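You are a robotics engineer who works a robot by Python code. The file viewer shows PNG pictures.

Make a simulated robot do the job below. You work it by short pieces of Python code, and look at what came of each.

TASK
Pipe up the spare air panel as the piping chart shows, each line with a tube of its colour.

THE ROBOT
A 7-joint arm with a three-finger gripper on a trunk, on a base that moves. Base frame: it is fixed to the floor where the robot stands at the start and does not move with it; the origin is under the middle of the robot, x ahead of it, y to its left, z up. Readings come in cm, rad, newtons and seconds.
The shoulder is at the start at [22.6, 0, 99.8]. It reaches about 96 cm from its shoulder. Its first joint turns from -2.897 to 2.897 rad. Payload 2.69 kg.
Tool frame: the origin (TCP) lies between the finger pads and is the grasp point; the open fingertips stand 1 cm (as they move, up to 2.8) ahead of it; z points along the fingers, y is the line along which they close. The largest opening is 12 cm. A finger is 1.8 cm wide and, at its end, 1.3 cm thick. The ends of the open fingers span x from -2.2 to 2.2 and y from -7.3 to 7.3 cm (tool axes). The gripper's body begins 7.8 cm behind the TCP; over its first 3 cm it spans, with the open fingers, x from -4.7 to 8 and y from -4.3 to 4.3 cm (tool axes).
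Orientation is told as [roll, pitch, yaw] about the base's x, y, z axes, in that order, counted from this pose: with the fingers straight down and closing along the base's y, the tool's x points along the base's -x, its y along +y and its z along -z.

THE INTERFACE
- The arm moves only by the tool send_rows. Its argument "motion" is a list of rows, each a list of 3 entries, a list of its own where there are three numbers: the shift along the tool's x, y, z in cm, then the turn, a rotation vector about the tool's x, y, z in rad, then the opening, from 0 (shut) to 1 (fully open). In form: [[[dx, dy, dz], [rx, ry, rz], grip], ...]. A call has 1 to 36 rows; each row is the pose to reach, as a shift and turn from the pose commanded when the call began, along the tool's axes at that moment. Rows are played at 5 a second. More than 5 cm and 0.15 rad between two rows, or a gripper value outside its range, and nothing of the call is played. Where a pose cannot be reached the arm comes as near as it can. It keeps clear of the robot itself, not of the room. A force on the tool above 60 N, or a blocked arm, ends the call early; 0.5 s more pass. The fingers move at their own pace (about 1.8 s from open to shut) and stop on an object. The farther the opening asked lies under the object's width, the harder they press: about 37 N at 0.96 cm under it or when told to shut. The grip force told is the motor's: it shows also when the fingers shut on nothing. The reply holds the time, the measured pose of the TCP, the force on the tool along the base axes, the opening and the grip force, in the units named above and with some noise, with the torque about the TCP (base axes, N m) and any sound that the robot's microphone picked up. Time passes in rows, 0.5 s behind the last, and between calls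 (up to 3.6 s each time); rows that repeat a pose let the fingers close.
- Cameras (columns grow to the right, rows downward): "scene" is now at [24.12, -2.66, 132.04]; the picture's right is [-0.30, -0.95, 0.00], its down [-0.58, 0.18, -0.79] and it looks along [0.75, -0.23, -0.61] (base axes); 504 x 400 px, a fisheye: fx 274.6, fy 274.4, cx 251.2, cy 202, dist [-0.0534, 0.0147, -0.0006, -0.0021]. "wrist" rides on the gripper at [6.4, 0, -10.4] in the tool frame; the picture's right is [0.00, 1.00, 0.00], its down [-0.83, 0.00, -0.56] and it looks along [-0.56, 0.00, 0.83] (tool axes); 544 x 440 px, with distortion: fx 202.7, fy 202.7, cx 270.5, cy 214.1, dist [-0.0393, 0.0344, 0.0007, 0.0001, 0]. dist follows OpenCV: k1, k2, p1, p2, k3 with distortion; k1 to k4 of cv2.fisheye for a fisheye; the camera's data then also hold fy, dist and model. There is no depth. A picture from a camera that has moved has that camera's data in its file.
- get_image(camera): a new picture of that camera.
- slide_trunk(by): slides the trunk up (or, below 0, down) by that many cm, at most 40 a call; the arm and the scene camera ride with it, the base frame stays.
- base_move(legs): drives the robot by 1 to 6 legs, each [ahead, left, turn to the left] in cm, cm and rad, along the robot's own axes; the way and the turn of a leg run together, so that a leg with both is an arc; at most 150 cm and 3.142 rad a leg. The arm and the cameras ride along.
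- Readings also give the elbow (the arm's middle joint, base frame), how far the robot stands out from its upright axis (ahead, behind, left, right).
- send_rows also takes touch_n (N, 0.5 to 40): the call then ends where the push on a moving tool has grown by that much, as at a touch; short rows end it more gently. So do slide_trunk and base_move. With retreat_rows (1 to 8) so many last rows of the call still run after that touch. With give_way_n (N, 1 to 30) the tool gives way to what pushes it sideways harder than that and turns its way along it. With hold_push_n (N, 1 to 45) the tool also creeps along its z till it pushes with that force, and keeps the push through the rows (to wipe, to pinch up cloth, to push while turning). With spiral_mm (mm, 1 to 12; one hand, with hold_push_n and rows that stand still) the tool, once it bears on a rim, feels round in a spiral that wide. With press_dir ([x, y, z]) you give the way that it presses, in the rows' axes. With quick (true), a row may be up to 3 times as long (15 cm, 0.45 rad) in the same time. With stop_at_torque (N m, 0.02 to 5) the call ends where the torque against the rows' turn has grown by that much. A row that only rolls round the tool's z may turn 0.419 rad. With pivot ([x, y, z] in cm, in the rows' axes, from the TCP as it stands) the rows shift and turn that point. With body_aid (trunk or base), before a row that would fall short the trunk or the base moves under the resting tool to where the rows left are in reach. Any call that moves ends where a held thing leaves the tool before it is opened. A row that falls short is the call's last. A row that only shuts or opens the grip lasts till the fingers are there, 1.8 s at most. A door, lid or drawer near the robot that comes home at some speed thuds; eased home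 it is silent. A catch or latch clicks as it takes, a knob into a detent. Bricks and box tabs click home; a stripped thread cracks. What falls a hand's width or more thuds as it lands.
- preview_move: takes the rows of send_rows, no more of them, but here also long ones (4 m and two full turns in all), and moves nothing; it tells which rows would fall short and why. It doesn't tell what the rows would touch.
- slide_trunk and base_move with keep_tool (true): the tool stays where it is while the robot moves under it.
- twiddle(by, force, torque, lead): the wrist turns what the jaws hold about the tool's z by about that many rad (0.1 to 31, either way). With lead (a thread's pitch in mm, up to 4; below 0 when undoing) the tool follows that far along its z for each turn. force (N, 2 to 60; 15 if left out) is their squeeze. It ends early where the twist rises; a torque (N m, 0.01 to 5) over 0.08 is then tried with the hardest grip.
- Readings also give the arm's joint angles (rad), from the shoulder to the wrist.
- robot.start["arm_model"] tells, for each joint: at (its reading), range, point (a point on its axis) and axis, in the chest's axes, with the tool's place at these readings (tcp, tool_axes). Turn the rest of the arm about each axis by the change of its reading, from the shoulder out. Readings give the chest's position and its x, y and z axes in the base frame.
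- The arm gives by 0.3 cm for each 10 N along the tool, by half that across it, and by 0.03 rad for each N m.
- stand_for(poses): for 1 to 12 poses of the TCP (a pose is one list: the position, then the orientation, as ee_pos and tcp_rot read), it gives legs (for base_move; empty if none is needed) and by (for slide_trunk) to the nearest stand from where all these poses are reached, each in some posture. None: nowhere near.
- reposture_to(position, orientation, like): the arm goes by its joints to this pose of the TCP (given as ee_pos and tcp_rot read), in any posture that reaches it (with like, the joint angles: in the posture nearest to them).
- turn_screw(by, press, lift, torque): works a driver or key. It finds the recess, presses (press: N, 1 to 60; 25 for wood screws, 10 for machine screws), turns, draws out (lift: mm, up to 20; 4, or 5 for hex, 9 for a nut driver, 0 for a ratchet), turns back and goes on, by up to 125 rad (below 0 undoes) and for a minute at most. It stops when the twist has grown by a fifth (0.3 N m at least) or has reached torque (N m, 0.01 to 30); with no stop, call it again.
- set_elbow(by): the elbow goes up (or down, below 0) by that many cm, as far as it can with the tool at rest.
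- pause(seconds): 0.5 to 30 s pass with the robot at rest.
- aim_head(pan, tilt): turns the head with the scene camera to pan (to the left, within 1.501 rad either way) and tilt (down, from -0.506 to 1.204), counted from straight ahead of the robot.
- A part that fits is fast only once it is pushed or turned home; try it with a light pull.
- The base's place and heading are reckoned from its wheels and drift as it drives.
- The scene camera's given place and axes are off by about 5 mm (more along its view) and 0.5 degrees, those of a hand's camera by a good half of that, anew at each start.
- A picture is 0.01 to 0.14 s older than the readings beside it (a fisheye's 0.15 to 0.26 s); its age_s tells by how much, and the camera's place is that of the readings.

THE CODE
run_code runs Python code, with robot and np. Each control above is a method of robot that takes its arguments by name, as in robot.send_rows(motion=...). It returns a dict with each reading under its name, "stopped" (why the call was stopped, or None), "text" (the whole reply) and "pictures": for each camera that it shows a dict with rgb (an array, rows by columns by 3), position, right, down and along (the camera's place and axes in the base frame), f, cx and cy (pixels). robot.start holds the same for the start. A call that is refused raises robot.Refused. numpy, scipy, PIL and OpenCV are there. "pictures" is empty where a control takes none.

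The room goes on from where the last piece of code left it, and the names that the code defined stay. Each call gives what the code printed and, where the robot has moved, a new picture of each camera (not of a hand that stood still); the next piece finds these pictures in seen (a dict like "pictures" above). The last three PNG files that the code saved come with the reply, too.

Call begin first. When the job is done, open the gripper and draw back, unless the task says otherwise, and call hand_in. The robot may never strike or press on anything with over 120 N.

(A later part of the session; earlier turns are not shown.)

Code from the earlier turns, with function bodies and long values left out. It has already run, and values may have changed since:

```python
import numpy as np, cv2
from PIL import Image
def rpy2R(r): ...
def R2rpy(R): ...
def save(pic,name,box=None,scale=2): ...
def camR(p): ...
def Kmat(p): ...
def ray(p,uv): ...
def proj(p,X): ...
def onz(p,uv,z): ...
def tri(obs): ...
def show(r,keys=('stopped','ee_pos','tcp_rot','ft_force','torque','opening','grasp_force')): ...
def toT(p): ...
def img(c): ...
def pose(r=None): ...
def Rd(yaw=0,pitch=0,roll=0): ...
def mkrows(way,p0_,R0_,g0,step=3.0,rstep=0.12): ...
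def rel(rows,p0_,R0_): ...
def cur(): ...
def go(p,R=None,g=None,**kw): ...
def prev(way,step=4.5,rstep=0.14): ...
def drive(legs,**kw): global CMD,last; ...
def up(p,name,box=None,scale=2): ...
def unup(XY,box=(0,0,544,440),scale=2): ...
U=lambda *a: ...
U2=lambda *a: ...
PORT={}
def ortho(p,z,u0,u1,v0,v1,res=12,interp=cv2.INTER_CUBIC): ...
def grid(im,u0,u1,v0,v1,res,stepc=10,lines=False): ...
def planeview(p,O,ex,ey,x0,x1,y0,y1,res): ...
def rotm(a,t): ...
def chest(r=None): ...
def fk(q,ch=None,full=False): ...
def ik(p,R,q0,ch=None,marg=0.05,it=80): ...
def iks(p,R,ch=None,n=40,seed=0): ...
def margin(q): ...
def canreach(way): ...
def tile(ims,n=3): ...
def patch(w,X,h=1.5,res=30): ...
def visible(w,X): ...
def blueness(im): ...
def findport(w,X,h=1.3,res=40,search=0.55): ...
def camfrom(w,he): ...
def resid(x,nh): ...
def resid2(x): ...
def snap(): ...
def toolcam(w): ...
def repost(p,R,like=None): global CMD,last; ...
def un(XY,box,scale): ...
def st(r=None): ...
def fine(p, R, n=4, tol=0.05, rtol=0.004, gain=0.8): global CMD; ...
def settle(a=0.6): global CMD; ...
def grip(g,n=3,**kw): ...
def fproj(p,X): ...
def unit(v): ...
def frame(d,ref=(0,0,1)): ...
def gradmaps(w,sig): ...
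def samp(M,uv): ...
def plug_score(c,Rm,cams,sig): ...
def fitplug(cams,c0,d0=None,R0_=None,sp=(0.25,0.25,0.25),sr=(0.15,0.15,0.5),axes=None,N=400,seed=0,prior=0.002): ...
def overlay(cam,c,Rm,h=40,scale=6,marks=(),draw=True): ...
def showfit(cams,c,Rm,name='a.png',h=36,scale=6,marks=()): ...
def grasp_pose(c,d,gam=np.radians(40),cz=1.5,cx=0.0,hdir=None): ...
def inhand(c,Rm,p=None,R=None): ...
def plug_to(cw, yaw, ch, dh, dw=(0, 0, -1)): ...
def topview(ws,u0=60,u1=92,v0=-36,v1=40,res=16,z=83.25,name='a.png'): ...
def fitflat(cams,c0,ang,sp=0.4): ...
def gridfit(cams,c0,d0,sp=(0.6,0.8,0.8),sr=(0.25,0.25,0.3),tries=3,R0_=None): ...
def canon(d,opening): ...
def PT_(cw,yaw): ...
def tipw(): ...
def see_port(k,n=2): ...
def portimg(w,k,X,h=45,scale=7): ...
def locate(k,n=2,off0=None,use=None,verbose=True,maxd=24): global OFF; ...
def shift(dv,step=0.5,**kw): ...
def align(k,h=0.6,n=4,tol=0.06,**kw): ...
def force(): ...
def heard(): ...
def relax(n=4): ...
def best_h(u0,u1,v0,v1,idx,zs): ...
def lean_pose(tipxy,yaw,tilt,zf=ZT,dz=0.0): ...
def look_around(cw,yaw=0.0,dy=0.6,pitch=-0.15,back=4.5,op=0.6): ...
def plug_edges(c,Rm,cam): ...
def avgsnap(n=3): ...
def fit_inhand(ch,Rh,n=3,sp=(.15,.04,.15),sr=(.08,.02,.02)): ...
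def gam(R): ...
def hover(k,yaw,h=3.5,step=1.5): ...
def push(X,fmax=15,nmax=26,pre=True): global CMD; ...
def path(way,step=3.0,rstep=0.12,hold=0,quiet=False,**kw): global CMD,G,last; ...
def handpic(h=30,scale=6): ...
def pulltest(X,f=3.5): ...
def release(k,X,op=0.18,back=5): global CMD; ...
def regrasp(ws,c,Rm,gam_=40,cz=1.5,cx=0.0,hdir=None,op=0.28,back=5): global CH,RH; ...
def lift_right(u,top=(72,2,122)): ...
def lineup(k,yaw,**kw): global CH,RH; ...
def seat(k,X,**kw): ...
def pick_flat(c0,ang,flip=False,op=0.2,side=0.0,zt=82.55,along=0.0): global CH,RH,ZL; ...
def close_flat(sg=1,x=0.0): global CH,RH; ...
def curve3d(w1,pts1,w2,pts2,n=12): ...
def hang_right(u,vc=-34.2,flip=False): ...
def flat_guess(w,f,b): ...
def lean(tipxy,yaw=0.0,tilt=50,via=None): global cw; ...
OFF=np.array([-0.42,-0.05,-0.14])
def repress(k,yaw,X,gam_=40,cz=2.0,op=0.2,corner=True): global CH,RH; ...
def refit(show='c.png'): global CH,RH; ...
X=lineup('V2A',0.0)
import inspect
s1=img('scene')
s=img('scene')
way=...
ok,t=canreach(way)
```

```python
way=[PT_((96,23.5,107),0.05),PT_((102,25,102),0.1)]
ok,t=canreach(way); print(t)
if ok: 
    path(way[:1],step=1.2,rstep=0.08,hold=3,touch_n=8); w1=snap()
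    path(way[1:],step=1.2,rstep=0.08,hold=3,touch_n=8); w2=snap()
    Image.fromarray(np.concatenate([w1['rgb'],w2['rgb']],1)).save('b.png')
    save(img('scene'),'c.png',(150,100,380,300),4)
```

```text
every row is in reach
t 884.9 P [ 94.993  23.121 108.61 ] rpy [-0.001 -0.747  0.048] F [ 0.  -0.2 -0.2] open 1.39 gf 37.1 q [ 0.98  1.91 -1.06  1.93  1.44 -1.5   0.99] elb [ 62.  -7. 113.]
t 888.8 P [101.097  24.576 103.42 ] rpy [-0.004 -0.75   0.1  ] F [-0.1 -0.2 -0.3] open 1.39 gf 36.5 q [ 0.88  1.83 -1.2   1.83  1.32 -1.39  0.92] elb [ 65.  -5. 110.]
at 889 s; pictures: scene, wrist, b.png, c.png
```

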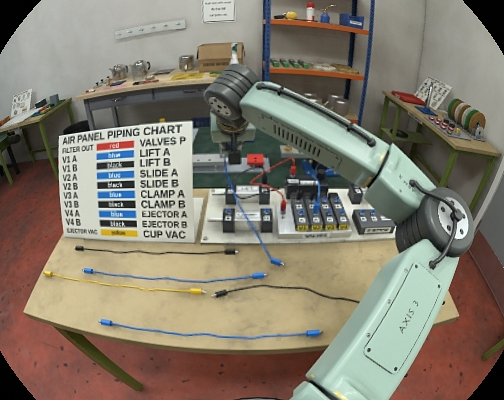

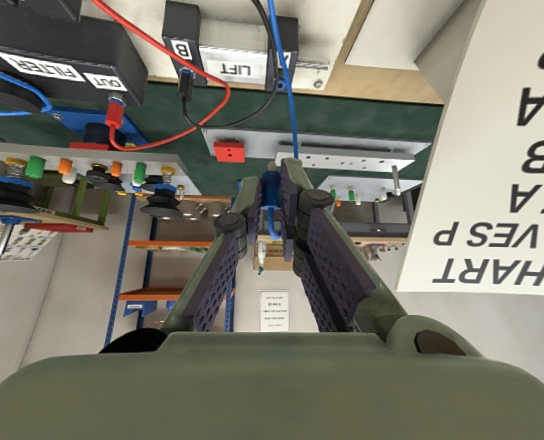

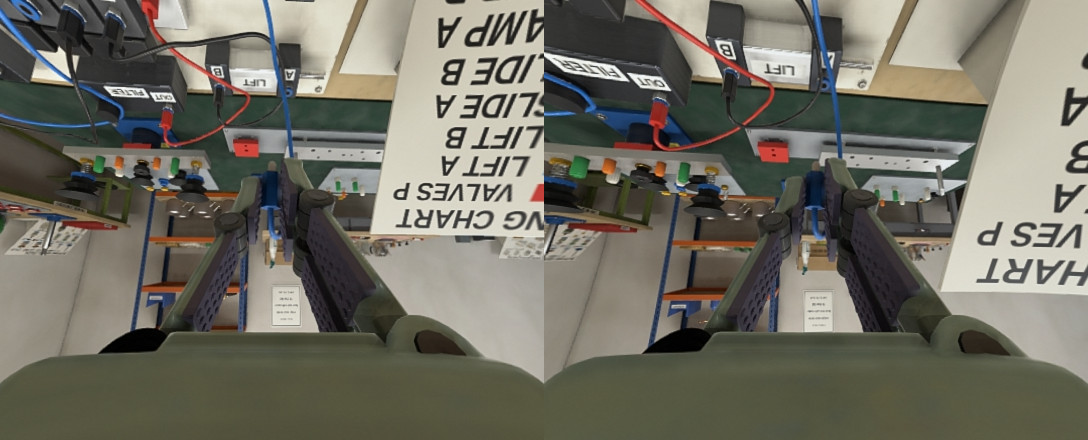

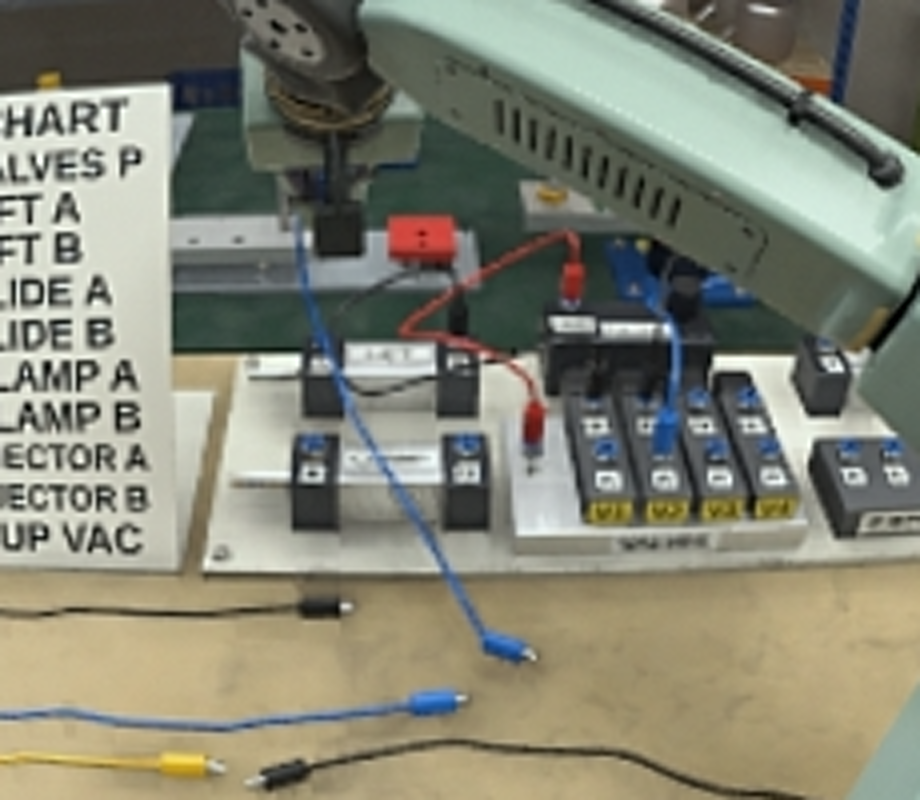

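```python
way=[PT_((105,27,100),0.25),PT_((106.5,27.6,95.5),0.25)]
ok,t=canreach(way); print(t)
if ok: 
    r=path(way,step=0.8,rstep=0.08,hold=3,touch_n=5); w1=snap()
    if not r['stopped']:
        hover('LFA',0.2); w2=snap()
        Image.fromarray(np.concatenate([cv2.resize(w['rgb'][0:260,140:400],None,fx=3,fy=3,interpolation=cv2.INTER_CUBIC) for w in(w1,w2)],1)).save('b.png')
    save(img('scene'),'c.png',(150,100,380,300),4)
```

```text
every row is in reach
t 893.1 P [105.562  27.07   97.11 ] rpy [ 0.001 -0.748  0.244] F [-0.1 -0.   0.2] open 1.39 gf 36.8 q [ 0.8   1.71 -1.31  1.74  1.26 -1.24  0.76] elb [ 68.  -4. 105.]
t 894.0 P [105.451  25.724  96.12 ] rpy [-0.001 -0.749  0.2  ] F [ 0.2 -0.5 -0.3] open 1.39 gf 37.0 q [ 0.83  1.7  -1.32  1.77  1.23 -1.25  0.8 ] elb [ 67.  -4. 105.]
at 894 s; pictures: scene, wrist, b.png, c.png
```

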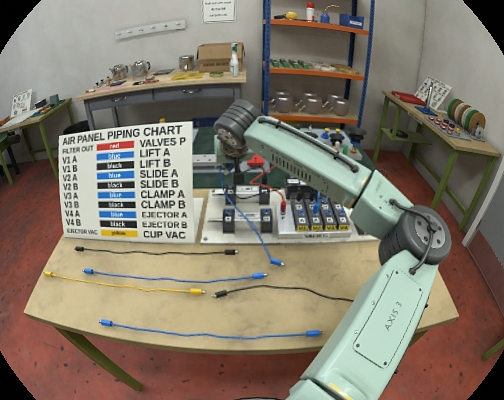

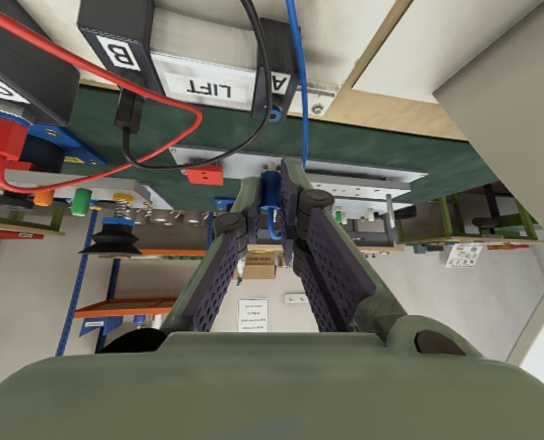

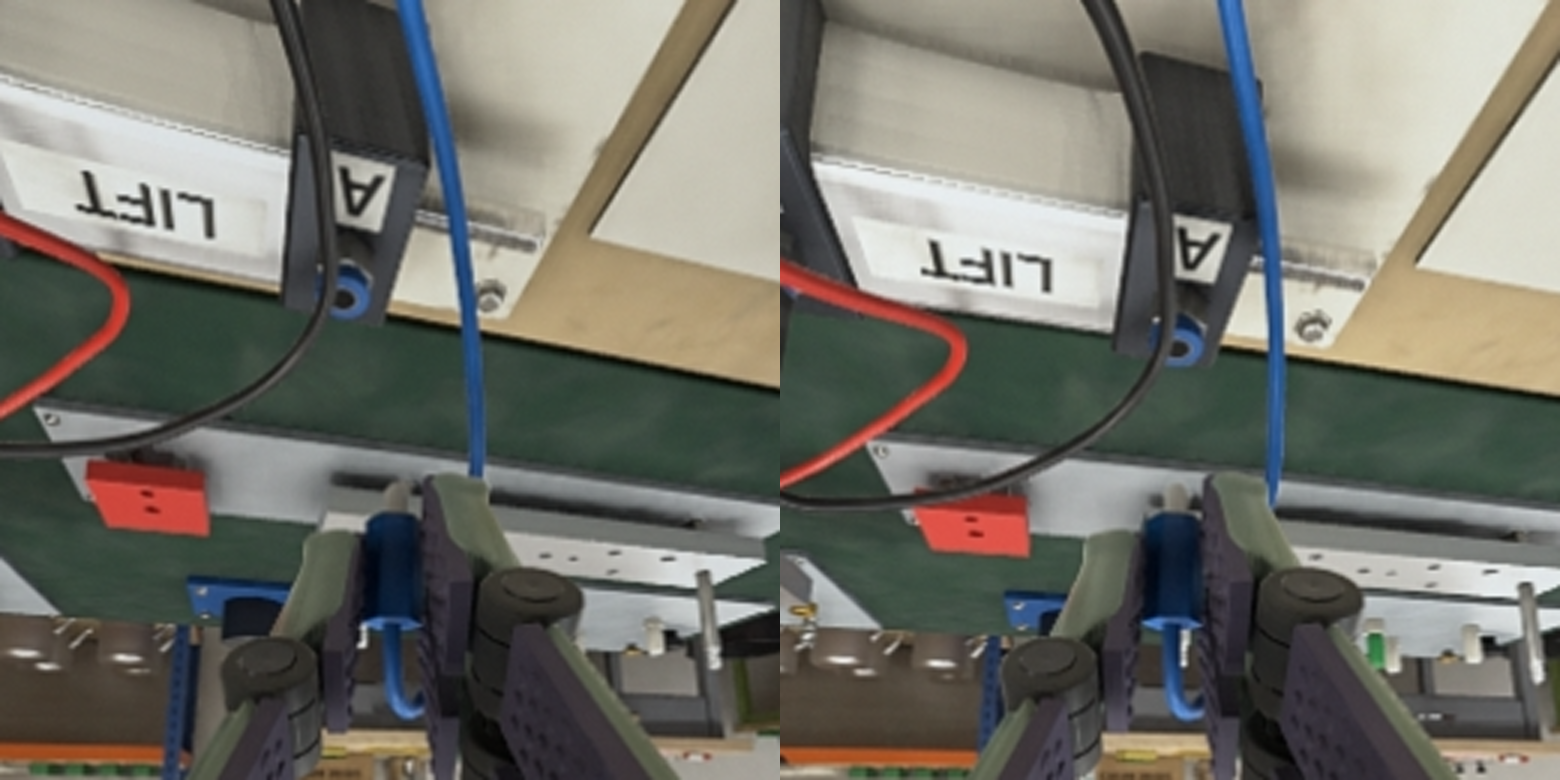

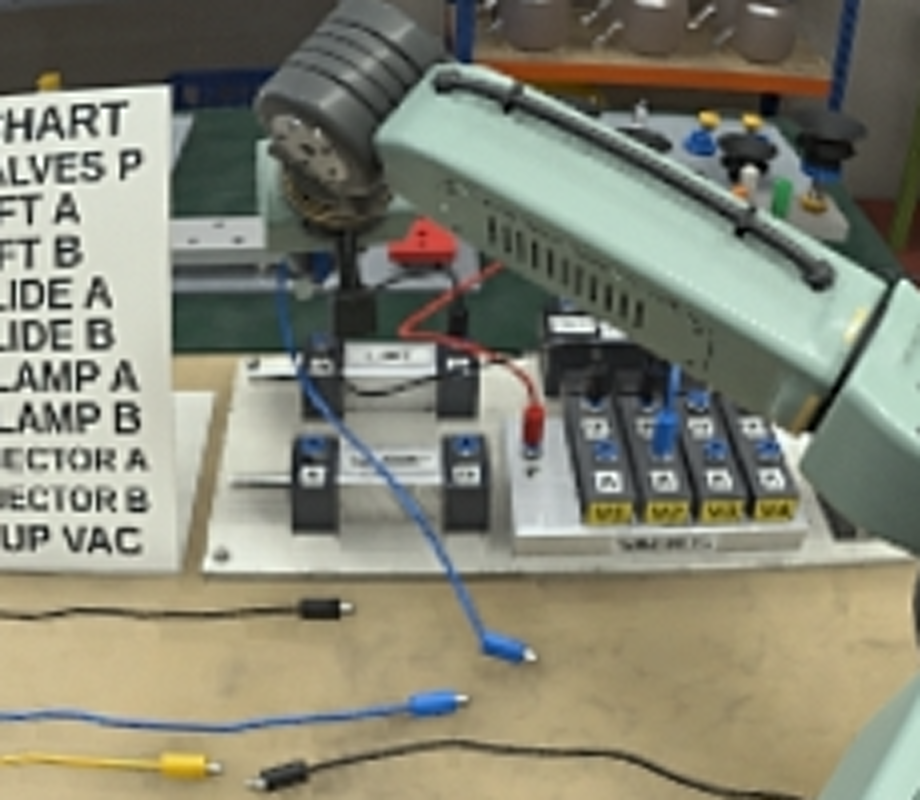

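```python
hover('LFA',0.02,h=2.5); w2=snap()
save(w2,'b.png',(140,0,400,260),4)
save(img('scene'),'c.png',(150,100,380,300),4)
```

```text
t 895.1 P [105.162  26.072  95.07 ] rpy [-0.003 -0.749  0.019] F [-0.3 -0.6 -0.1] open 1.39 gf 36.7 q [ 0.78  1.74 -1.37  1.78  1.14 -1.33  1.05] elb [ 68.  -3. 106.]
at 895 s; pictures: scene, wrist, b.png, c.png
```

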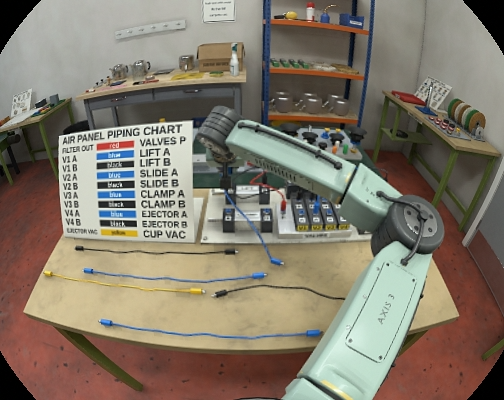

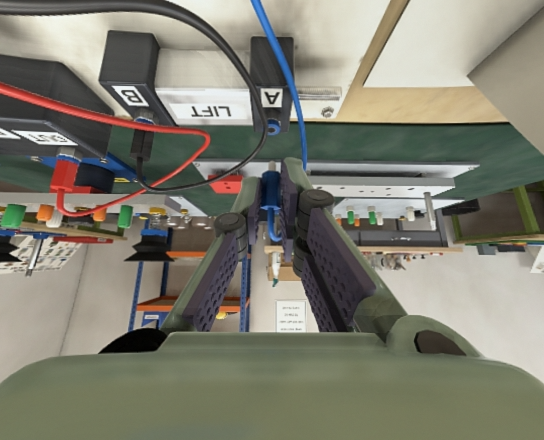

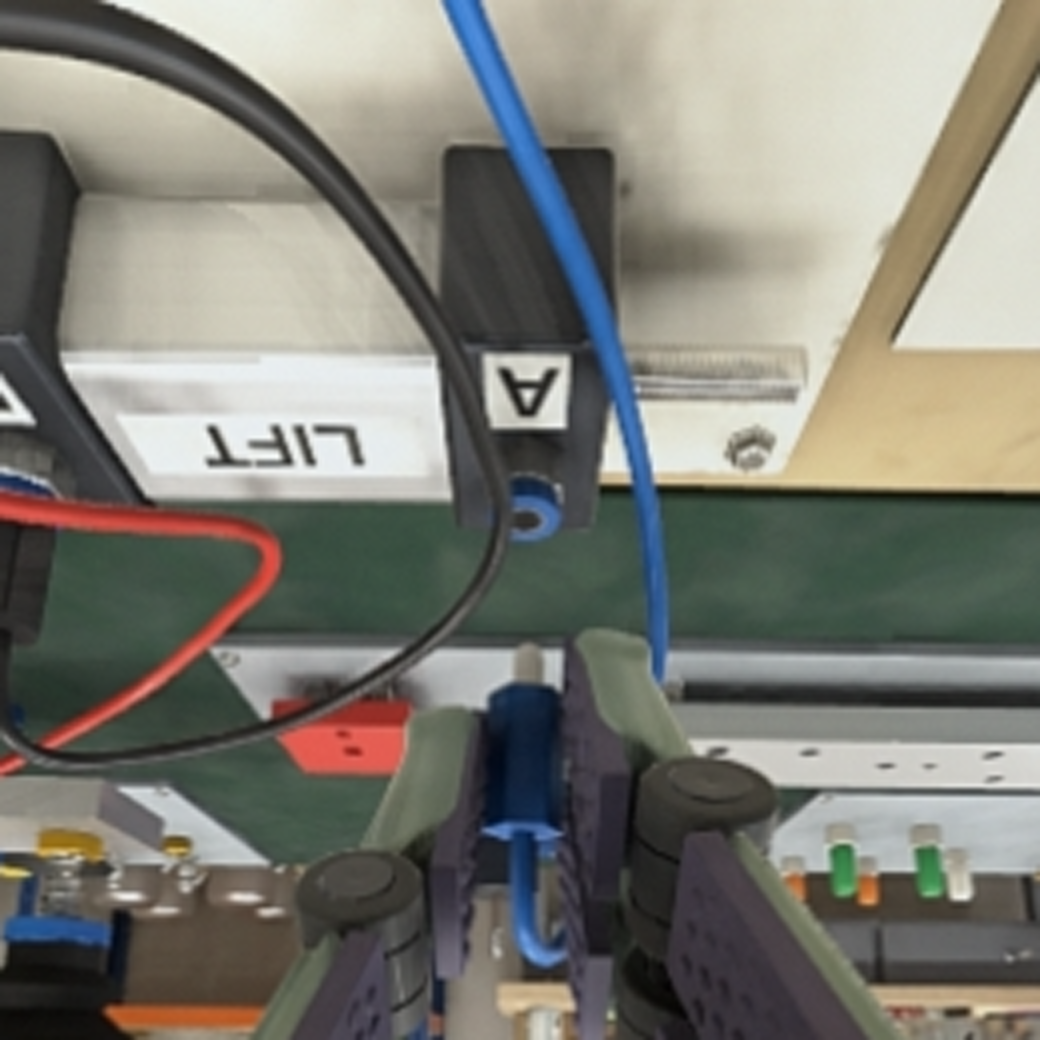

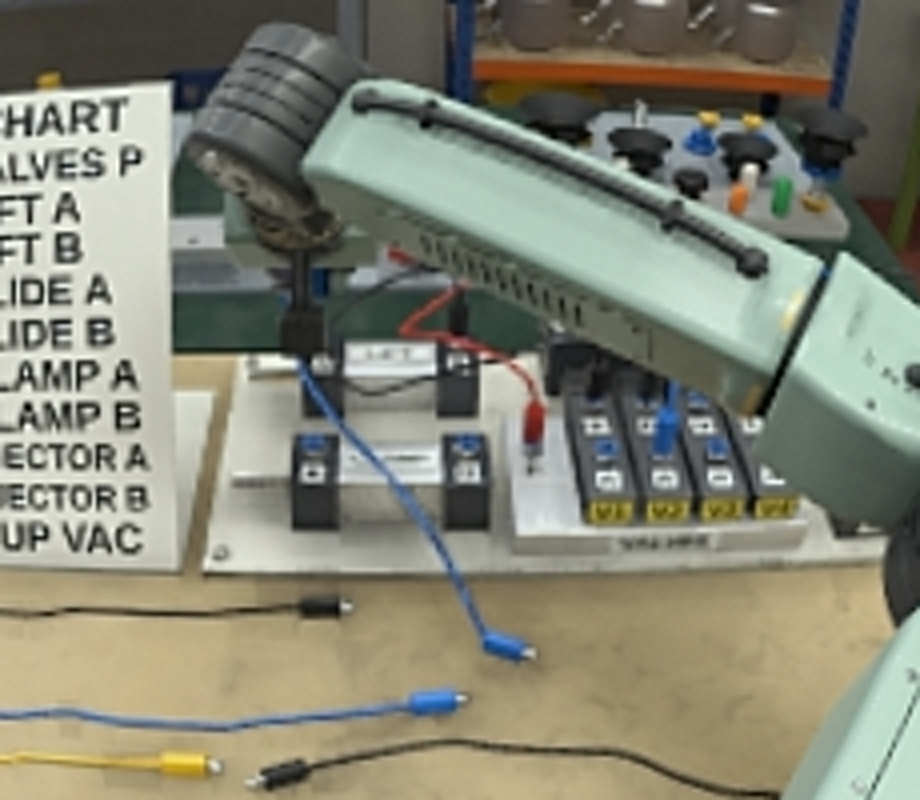

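```python
refit(); print(OFF)
hover('LFA',0.02,h=2.5)
X=lineup('LFA',0.02); print(X)
```

```text
[([-0.01, 0.03, 1.89], 42.8, 0.227), ([-0.02, 0.03, 1.91], 43.2, 0.227), ([-0.03, 0.03, 1.93], 43.6, 0.227)] was [-0.011  0.057  1.9  ] 42.7
[-0.449  0.115 -0.141]
t 895.8 P [105.127  26.079  94.92 ] rpy [-0.003 -0.749  0.019] F [ 0.3  0.3 -0.2] open 1.39 gf 37.1 q [ 0.78  1.73 -1.37  1.79  1.13 -1.33  1.05] elb [ 68.  -3. 106.]
no port seen
in hand [-0.024  0.026  1.907] 43.2 0.226 was [-0.019  0.036  1.905] 43.0
Traceback (most recent call last):
  File "code100", line 3, in <module>
    X=lineup('LFA',0.02); print(X)
  File "code59", line 9, in lineup
    i1=portimg(w,k,X)
  File "code37", line 12, in portimg
    uv=fproj(w,(t+X)/2); x0=int(round(uv[0]))-h;y0=int(round(uv[1]))-h+12
                ~^~
TypeError: unsupported operand type(s) for +: 'float' and 'NoneType'
at 896 s; pictures: scene, wrist, c.png
```

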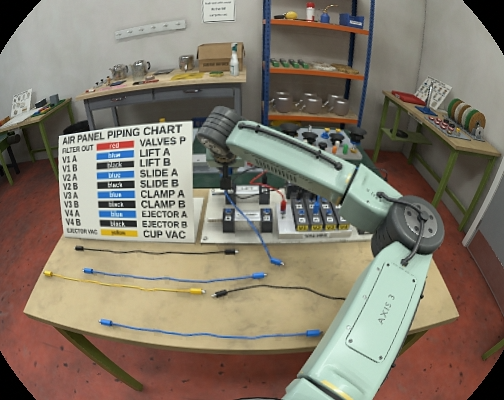

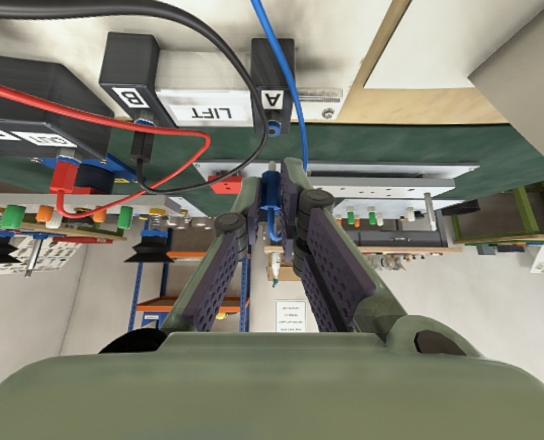

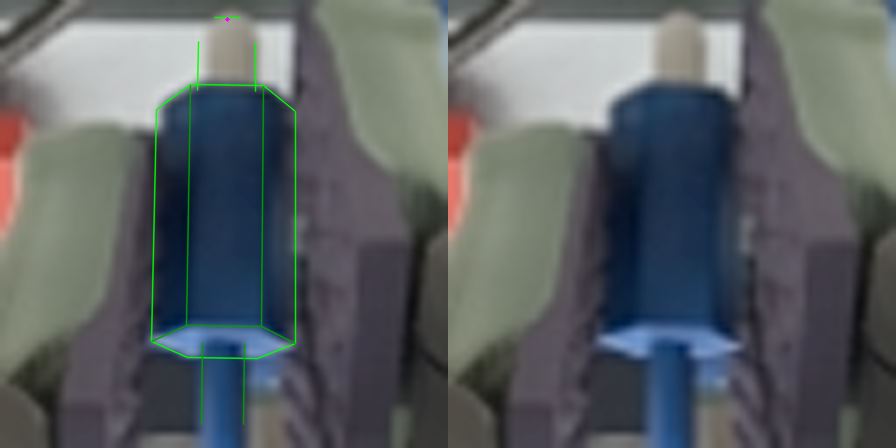

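```python
w=avgsnap(4); X=PORT['LFA']+OFF
print(fproj(w,X), findport(w,X,h=1.7,search=0.9))
Image.fromarray(portimg(w,'LFA',X)).save('a.png')
save(w,'b.png',(250,105,300,150),16)
```

```text
[271.735 130.678] (array([106.469,  26.134,  88.86 ]), np.float64(0.1780460251159273), np.float32(0.0))
at 896 s; pictures: a.png, b.png
```

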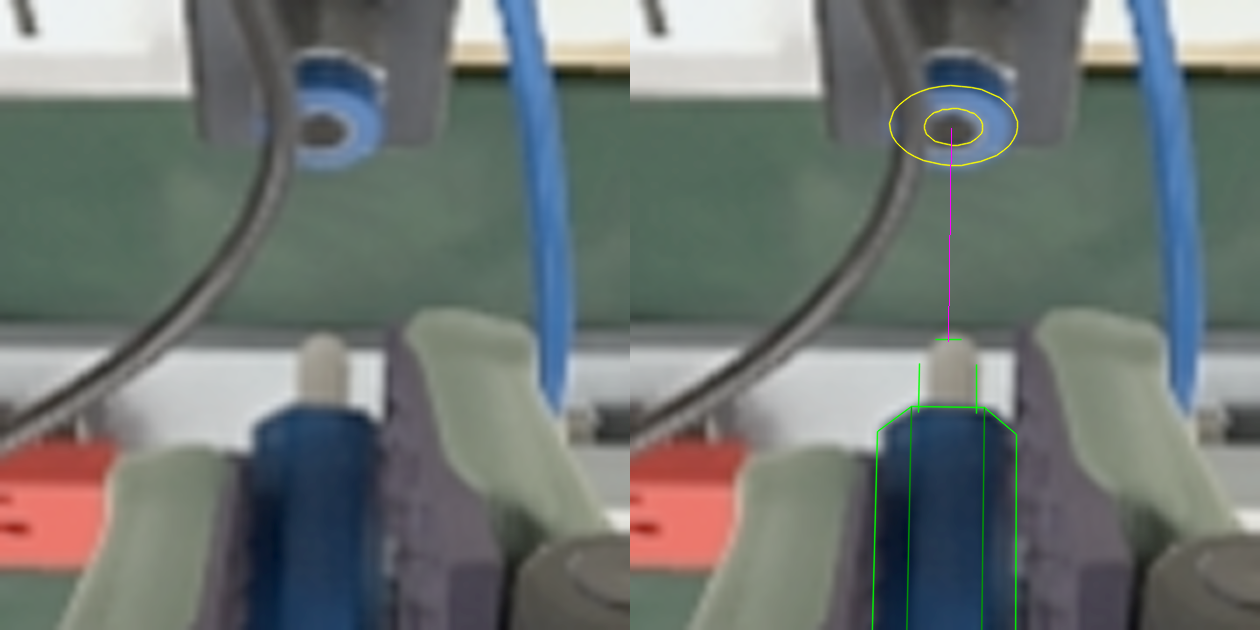

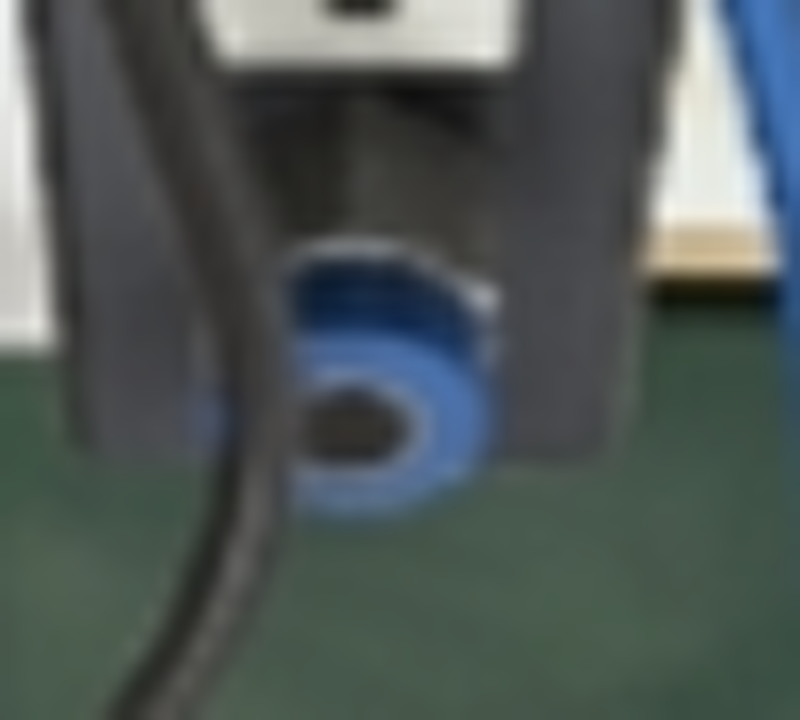

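```python
MMIN=0.1
exec(inspect.getsource(locate).replace('m>0.1','(m>0.1 or (j==k and m>MMIN))'))
MMIN=-1
X=lineup('LFA',0.02,use=['LFA']); print(X); MMIN=0.1
```

```text
off [-0.425  0.077 -0.109] rot [0. 0. 0.] sd [0.245 0.016 0.175] {'LFA': [0.0, -0.0]}
in hand [-0.024  0.026  1.909] 43.2 0.228 was [-0.022  0.031  1.906] 43.1
off [-0.355  0.054 -0.001] rot [0. 0. 0.] sd [0.257 0.017 0.169] {'LFA': [0.0, -0.0]}
  tip error [ 0.172  0.047 -0.098]
off [-0.457 -0.046 -0.185] rot [0. 0. 0.] sd [0.273 0.016 0.163] {'LFA': [0.0, 0.0]}
  tip error [-0.214  0.038  0.077] axis [-0.005  0.006 -1.   ]
[106.395  26.004  88.816]
at 899 s; pictures: scene, wrist, a.png
```

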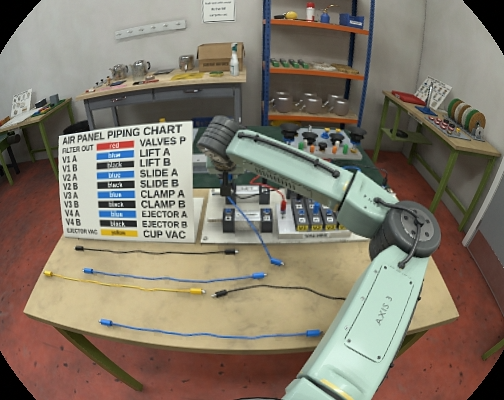

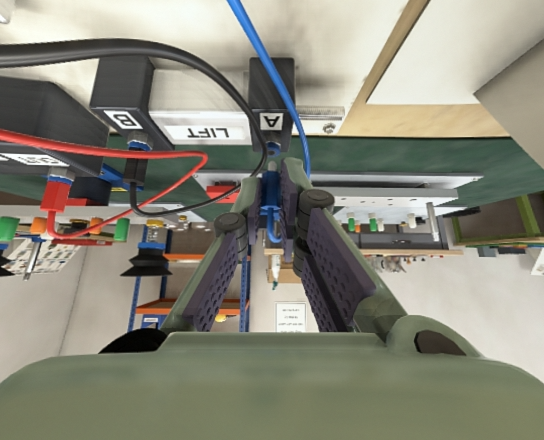

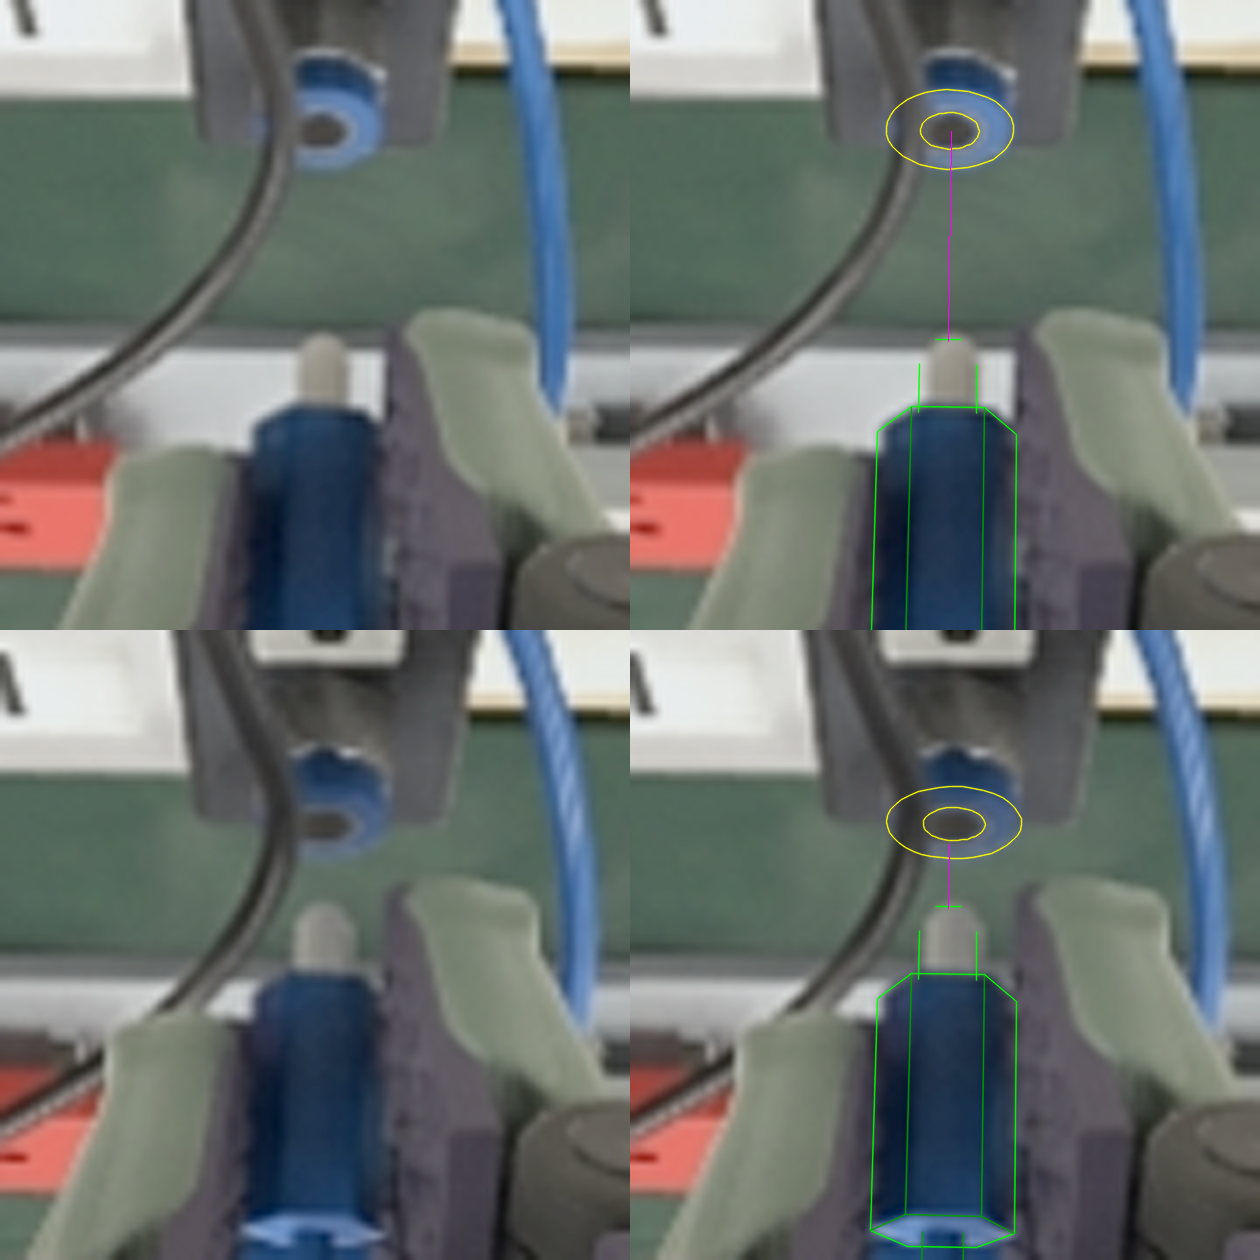

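```python
ok=seat('LFA',X,op=0.17)
```

```text
0 [0.199 0.103 0.043] [ 0.5  0.3 -0.1] 1.39 []
1 [ 0.188  0.295 -0.197] [ 0.5 -0.5  1.1] 1.39 []
2 [ 0.129  0.182 -0.255] [ 2.1 -0.4  4.9] 1.39 []
3 [ 0.312  0.094 -0.332] [ 0.3 -1.9  4.4] 1.39 []
4 [ 0.254  0.049 -0.483] [-1.4 -1.   5.7] 1.39 []
5 [ 0.227  0.005 -0.477] [0.8 0.1 8. ] 1.39 []
6 [ 0.324  0.047 -0.503] [ 1.1 -1.4  9.7] 1.39 []
7 [ 0.312  0.054 -0.55 ] [ 1.8 -0.3 11.3] 1.39 []
8 [ 0.242  0.055 -0.72 ] [-0.8 -1.5 12.6] 1.39 []
9 [ 0.26   0.108 -0.765] [-0.8 -0.6 14.5] 1.39 []
10 [ 0.257  0.103 -0.772] [-0.6 -0.3 17.2] 1.39 []
11 [ 0.248  0.104 -0.781] [-0.6  0.2 19.1] 1.39 []
12 [ 0.252  0.102 -0.779] [-0.5 -0.2 20.4] 1.39 []
13 [ 0.26   0.118 -0.791] [-0.3  0.1 23.6] 1.39 []
no snap
snapped False
at 912 s; pictures: scene, wrist, a.png
```

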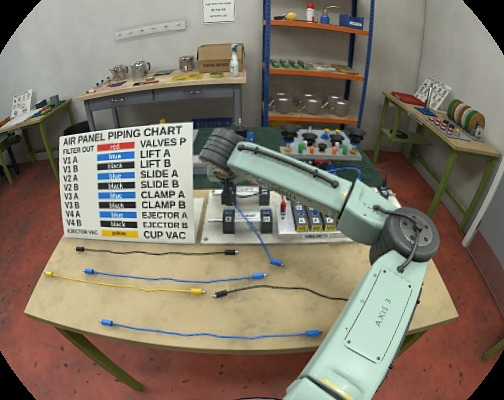

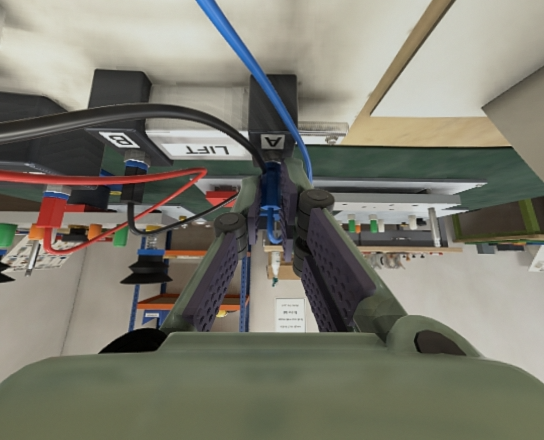

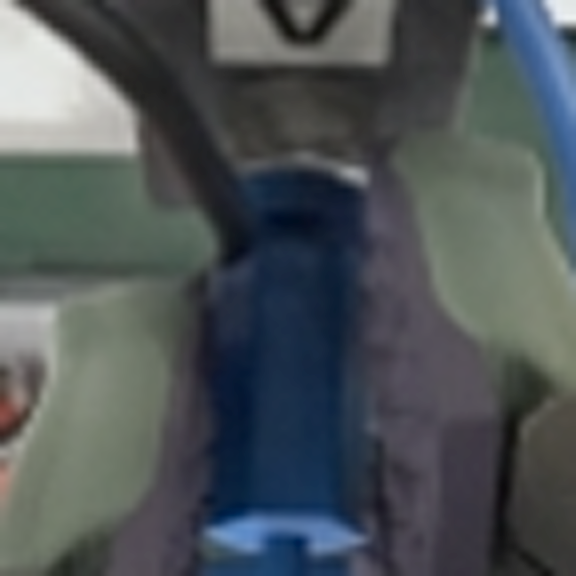

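```python
for i in range(10):
    shift((0,0,0.25),step=0.3,hold=2,quiet=True); F=force(); print(tipw()[0]-X,np.round(F,1),heard())
    if F[2]<-8: break
w1=avgsnap(3)
shift((0,0,1.5),step=0.5,hold=2); w2=avgsnap(3)
Image.fromarray(np.concatenate([cv2.resize(w['rgb'][60:260,150:350],None,fx=4,fy=4,interpolation=cv2.INTER_CUBIC) for w in(w1,w2)],1)).save('b.png')
```

```text
[ 0.255  0.108 -0.796] [-0.3  0.2 20.3] []
[ 0.26   0.1   -0.783] [-0.1  0.3 16.4] []
[ 0.249  0.104 -0.787] [ 1.5 -0.2 12.6] []
[ 0.249  0.108 -0.78 ] [-0.  -0.2  8.1] []
[ 0.252  0.106 -0.771] [1.6 0.8 3.7] []
[ 0.298  0.061 -0.783] [-1.9  0.2 -1.8] []
[ 0.316 -0.057 -0.696] [-1.2  2.4 -5.9] []
[ 0.262  0.074 -0.196] [-1.7  0.6 -2.5] []
[ 0.364 -0.107 -0.096] [-0.1  0.7 -0.3] []
[ 0.349 -0.016  0.164] [ 0.  -0.2  0. ] []
t 920.5 P [105.403  26.06   94.13 ] rpy [-0.001 -0.75   0.018] F [-0.3 -0.1  0.1] open 1.39 gf 37.2 q [ 0.78  1.72 -1.38  1.78  1.12 -1.32  1.05] elb [ 68.  -3. 105.]
at 921 s; pictures: scene, wrist, b.png
```

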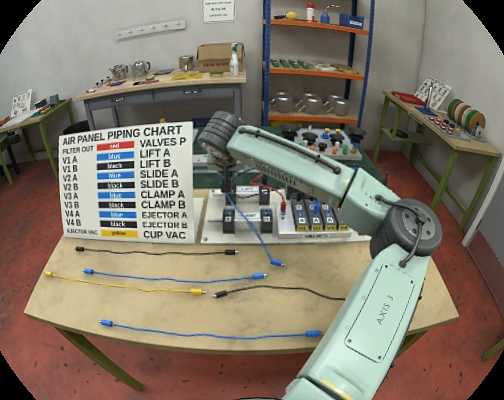

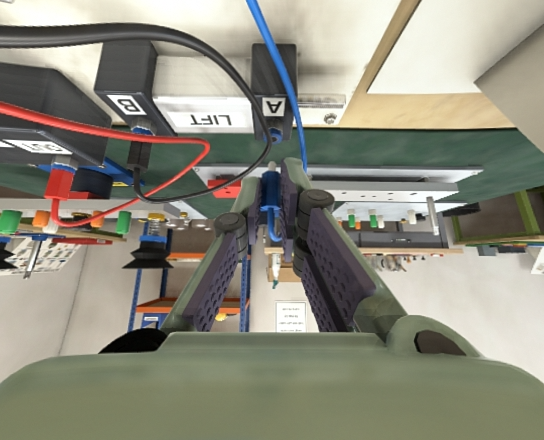

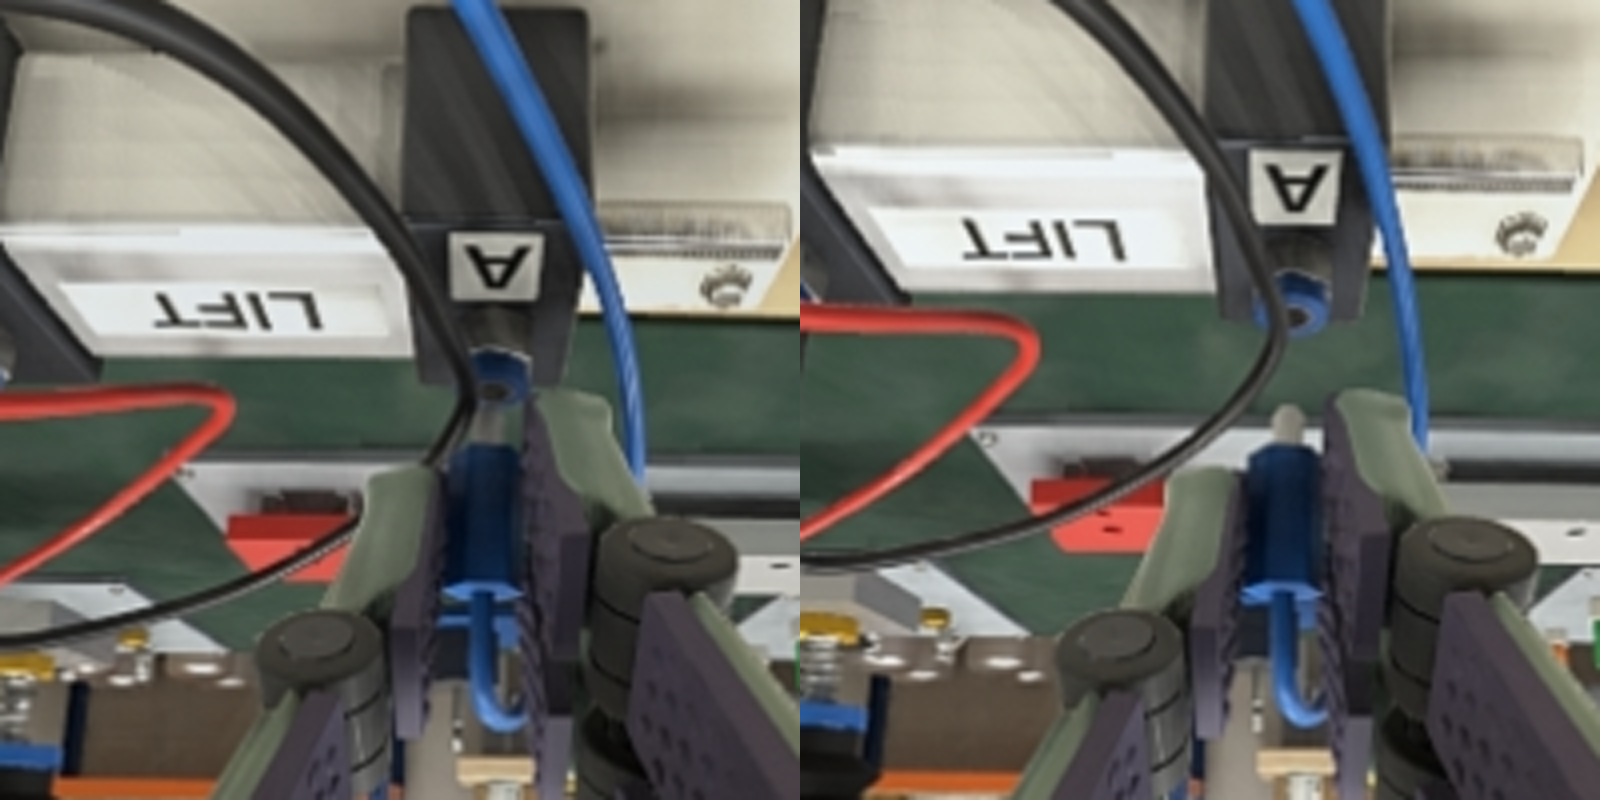

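```python
refit(show=None)
X=PORT['LFA']+np.array([-0.3,0.05,-0.15])
def tipto(q,step=0.4,**kw):
    t,d=tipw(); return shift(np.array(q)-t,step=step,hold=1,quiet=True,**kw)
ims=[]
def cap(): 
    w=avgsnap(2); ims.append(cv2.resize(w['rgb'][80:230,190:340],None,fx=3,fy=3,interpolation=cv2.INTER_CUBIC)); print(tipw()[0]-X,np.round(force(),1))
tipto(X+[0,0.5,1.0]); tipto(X+[0,0.5,0.1],touch_n=3); cap()
tipto(X+[0,-0.6,0.1],step=0.25,touch_n=3); cap()
tipto(X+[0,-1.3,0.05],step=0.25,touch_n=3); cap()
tipto(X+[0,-1.3,-0.45],step=0.2,touch_n=3); cap()
Image.fromarray(np.concatenate(ims,1)).save('b.png')
```

```text
[([-0.02, 0.06, 1.87], 41.8, 0.22), ([-0.02, 0.06, 1.88], 42.3, 0.22), ([-0.03, 0.06, 1.89], 43.6, 0.22)] was [-0.023  0.029  1.907] 43.2
[-0.033  0.514 -0.079] [-0.1 -0.4  0.3]
[-0.03  -0.55   0.141] [-1.  -0.3 -0.2]
[-0.132 -1.268  0.121] [-0.3  1.   0.3]
[ 0.012 -1.307 -0.669] [ 0.4 -0.7  0.2]
at 926 s; pictures: scene, wrist, b.png
```

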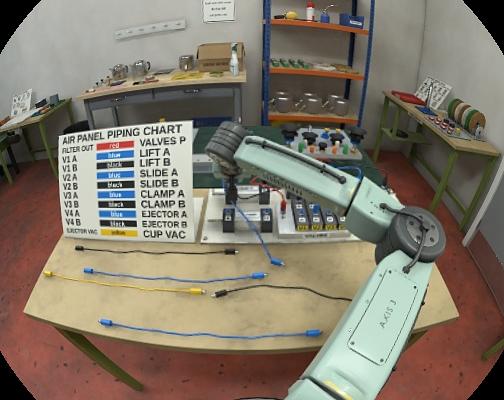

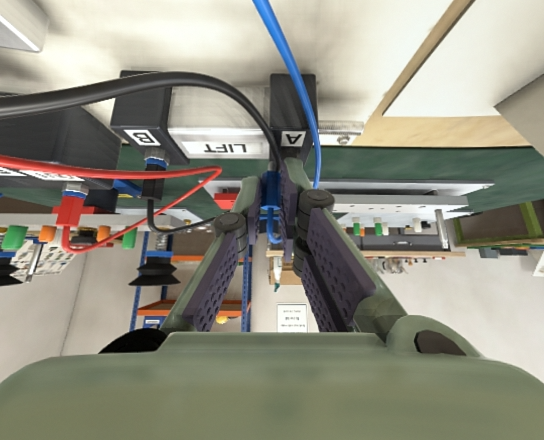

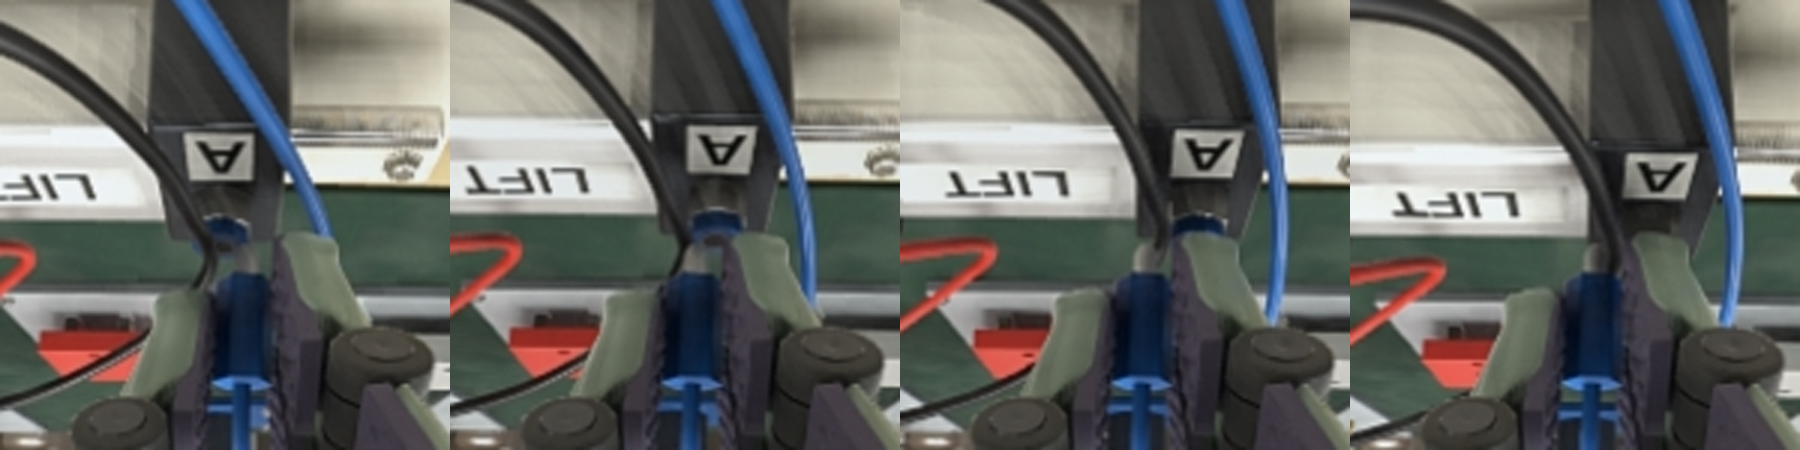

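```python
ims=[]
tipto(X+[0,-1.3,1.5],touch_n=4); cap()
tipto(X+[0,0,2.5]); cap()
tipto(X+[0,1.2,2.5]); cap()
Image.fromarray(np.concatenate(ims,1)).save('b.png')
w=avgsnap(3); save(w,'c.png',(200,70,330,200),7)
```

```text
[ 0.05  -1.32   1.697] [-0.1 -1.   0.6]
[-0.071  0.028  2.536] [-0.4 -0.4  0. ]
[0.051 1.209 2.63 ] [-0.1 -0.8 -0.1]
at 930 s; pictures: scene, wrist, b.png, c.png
```

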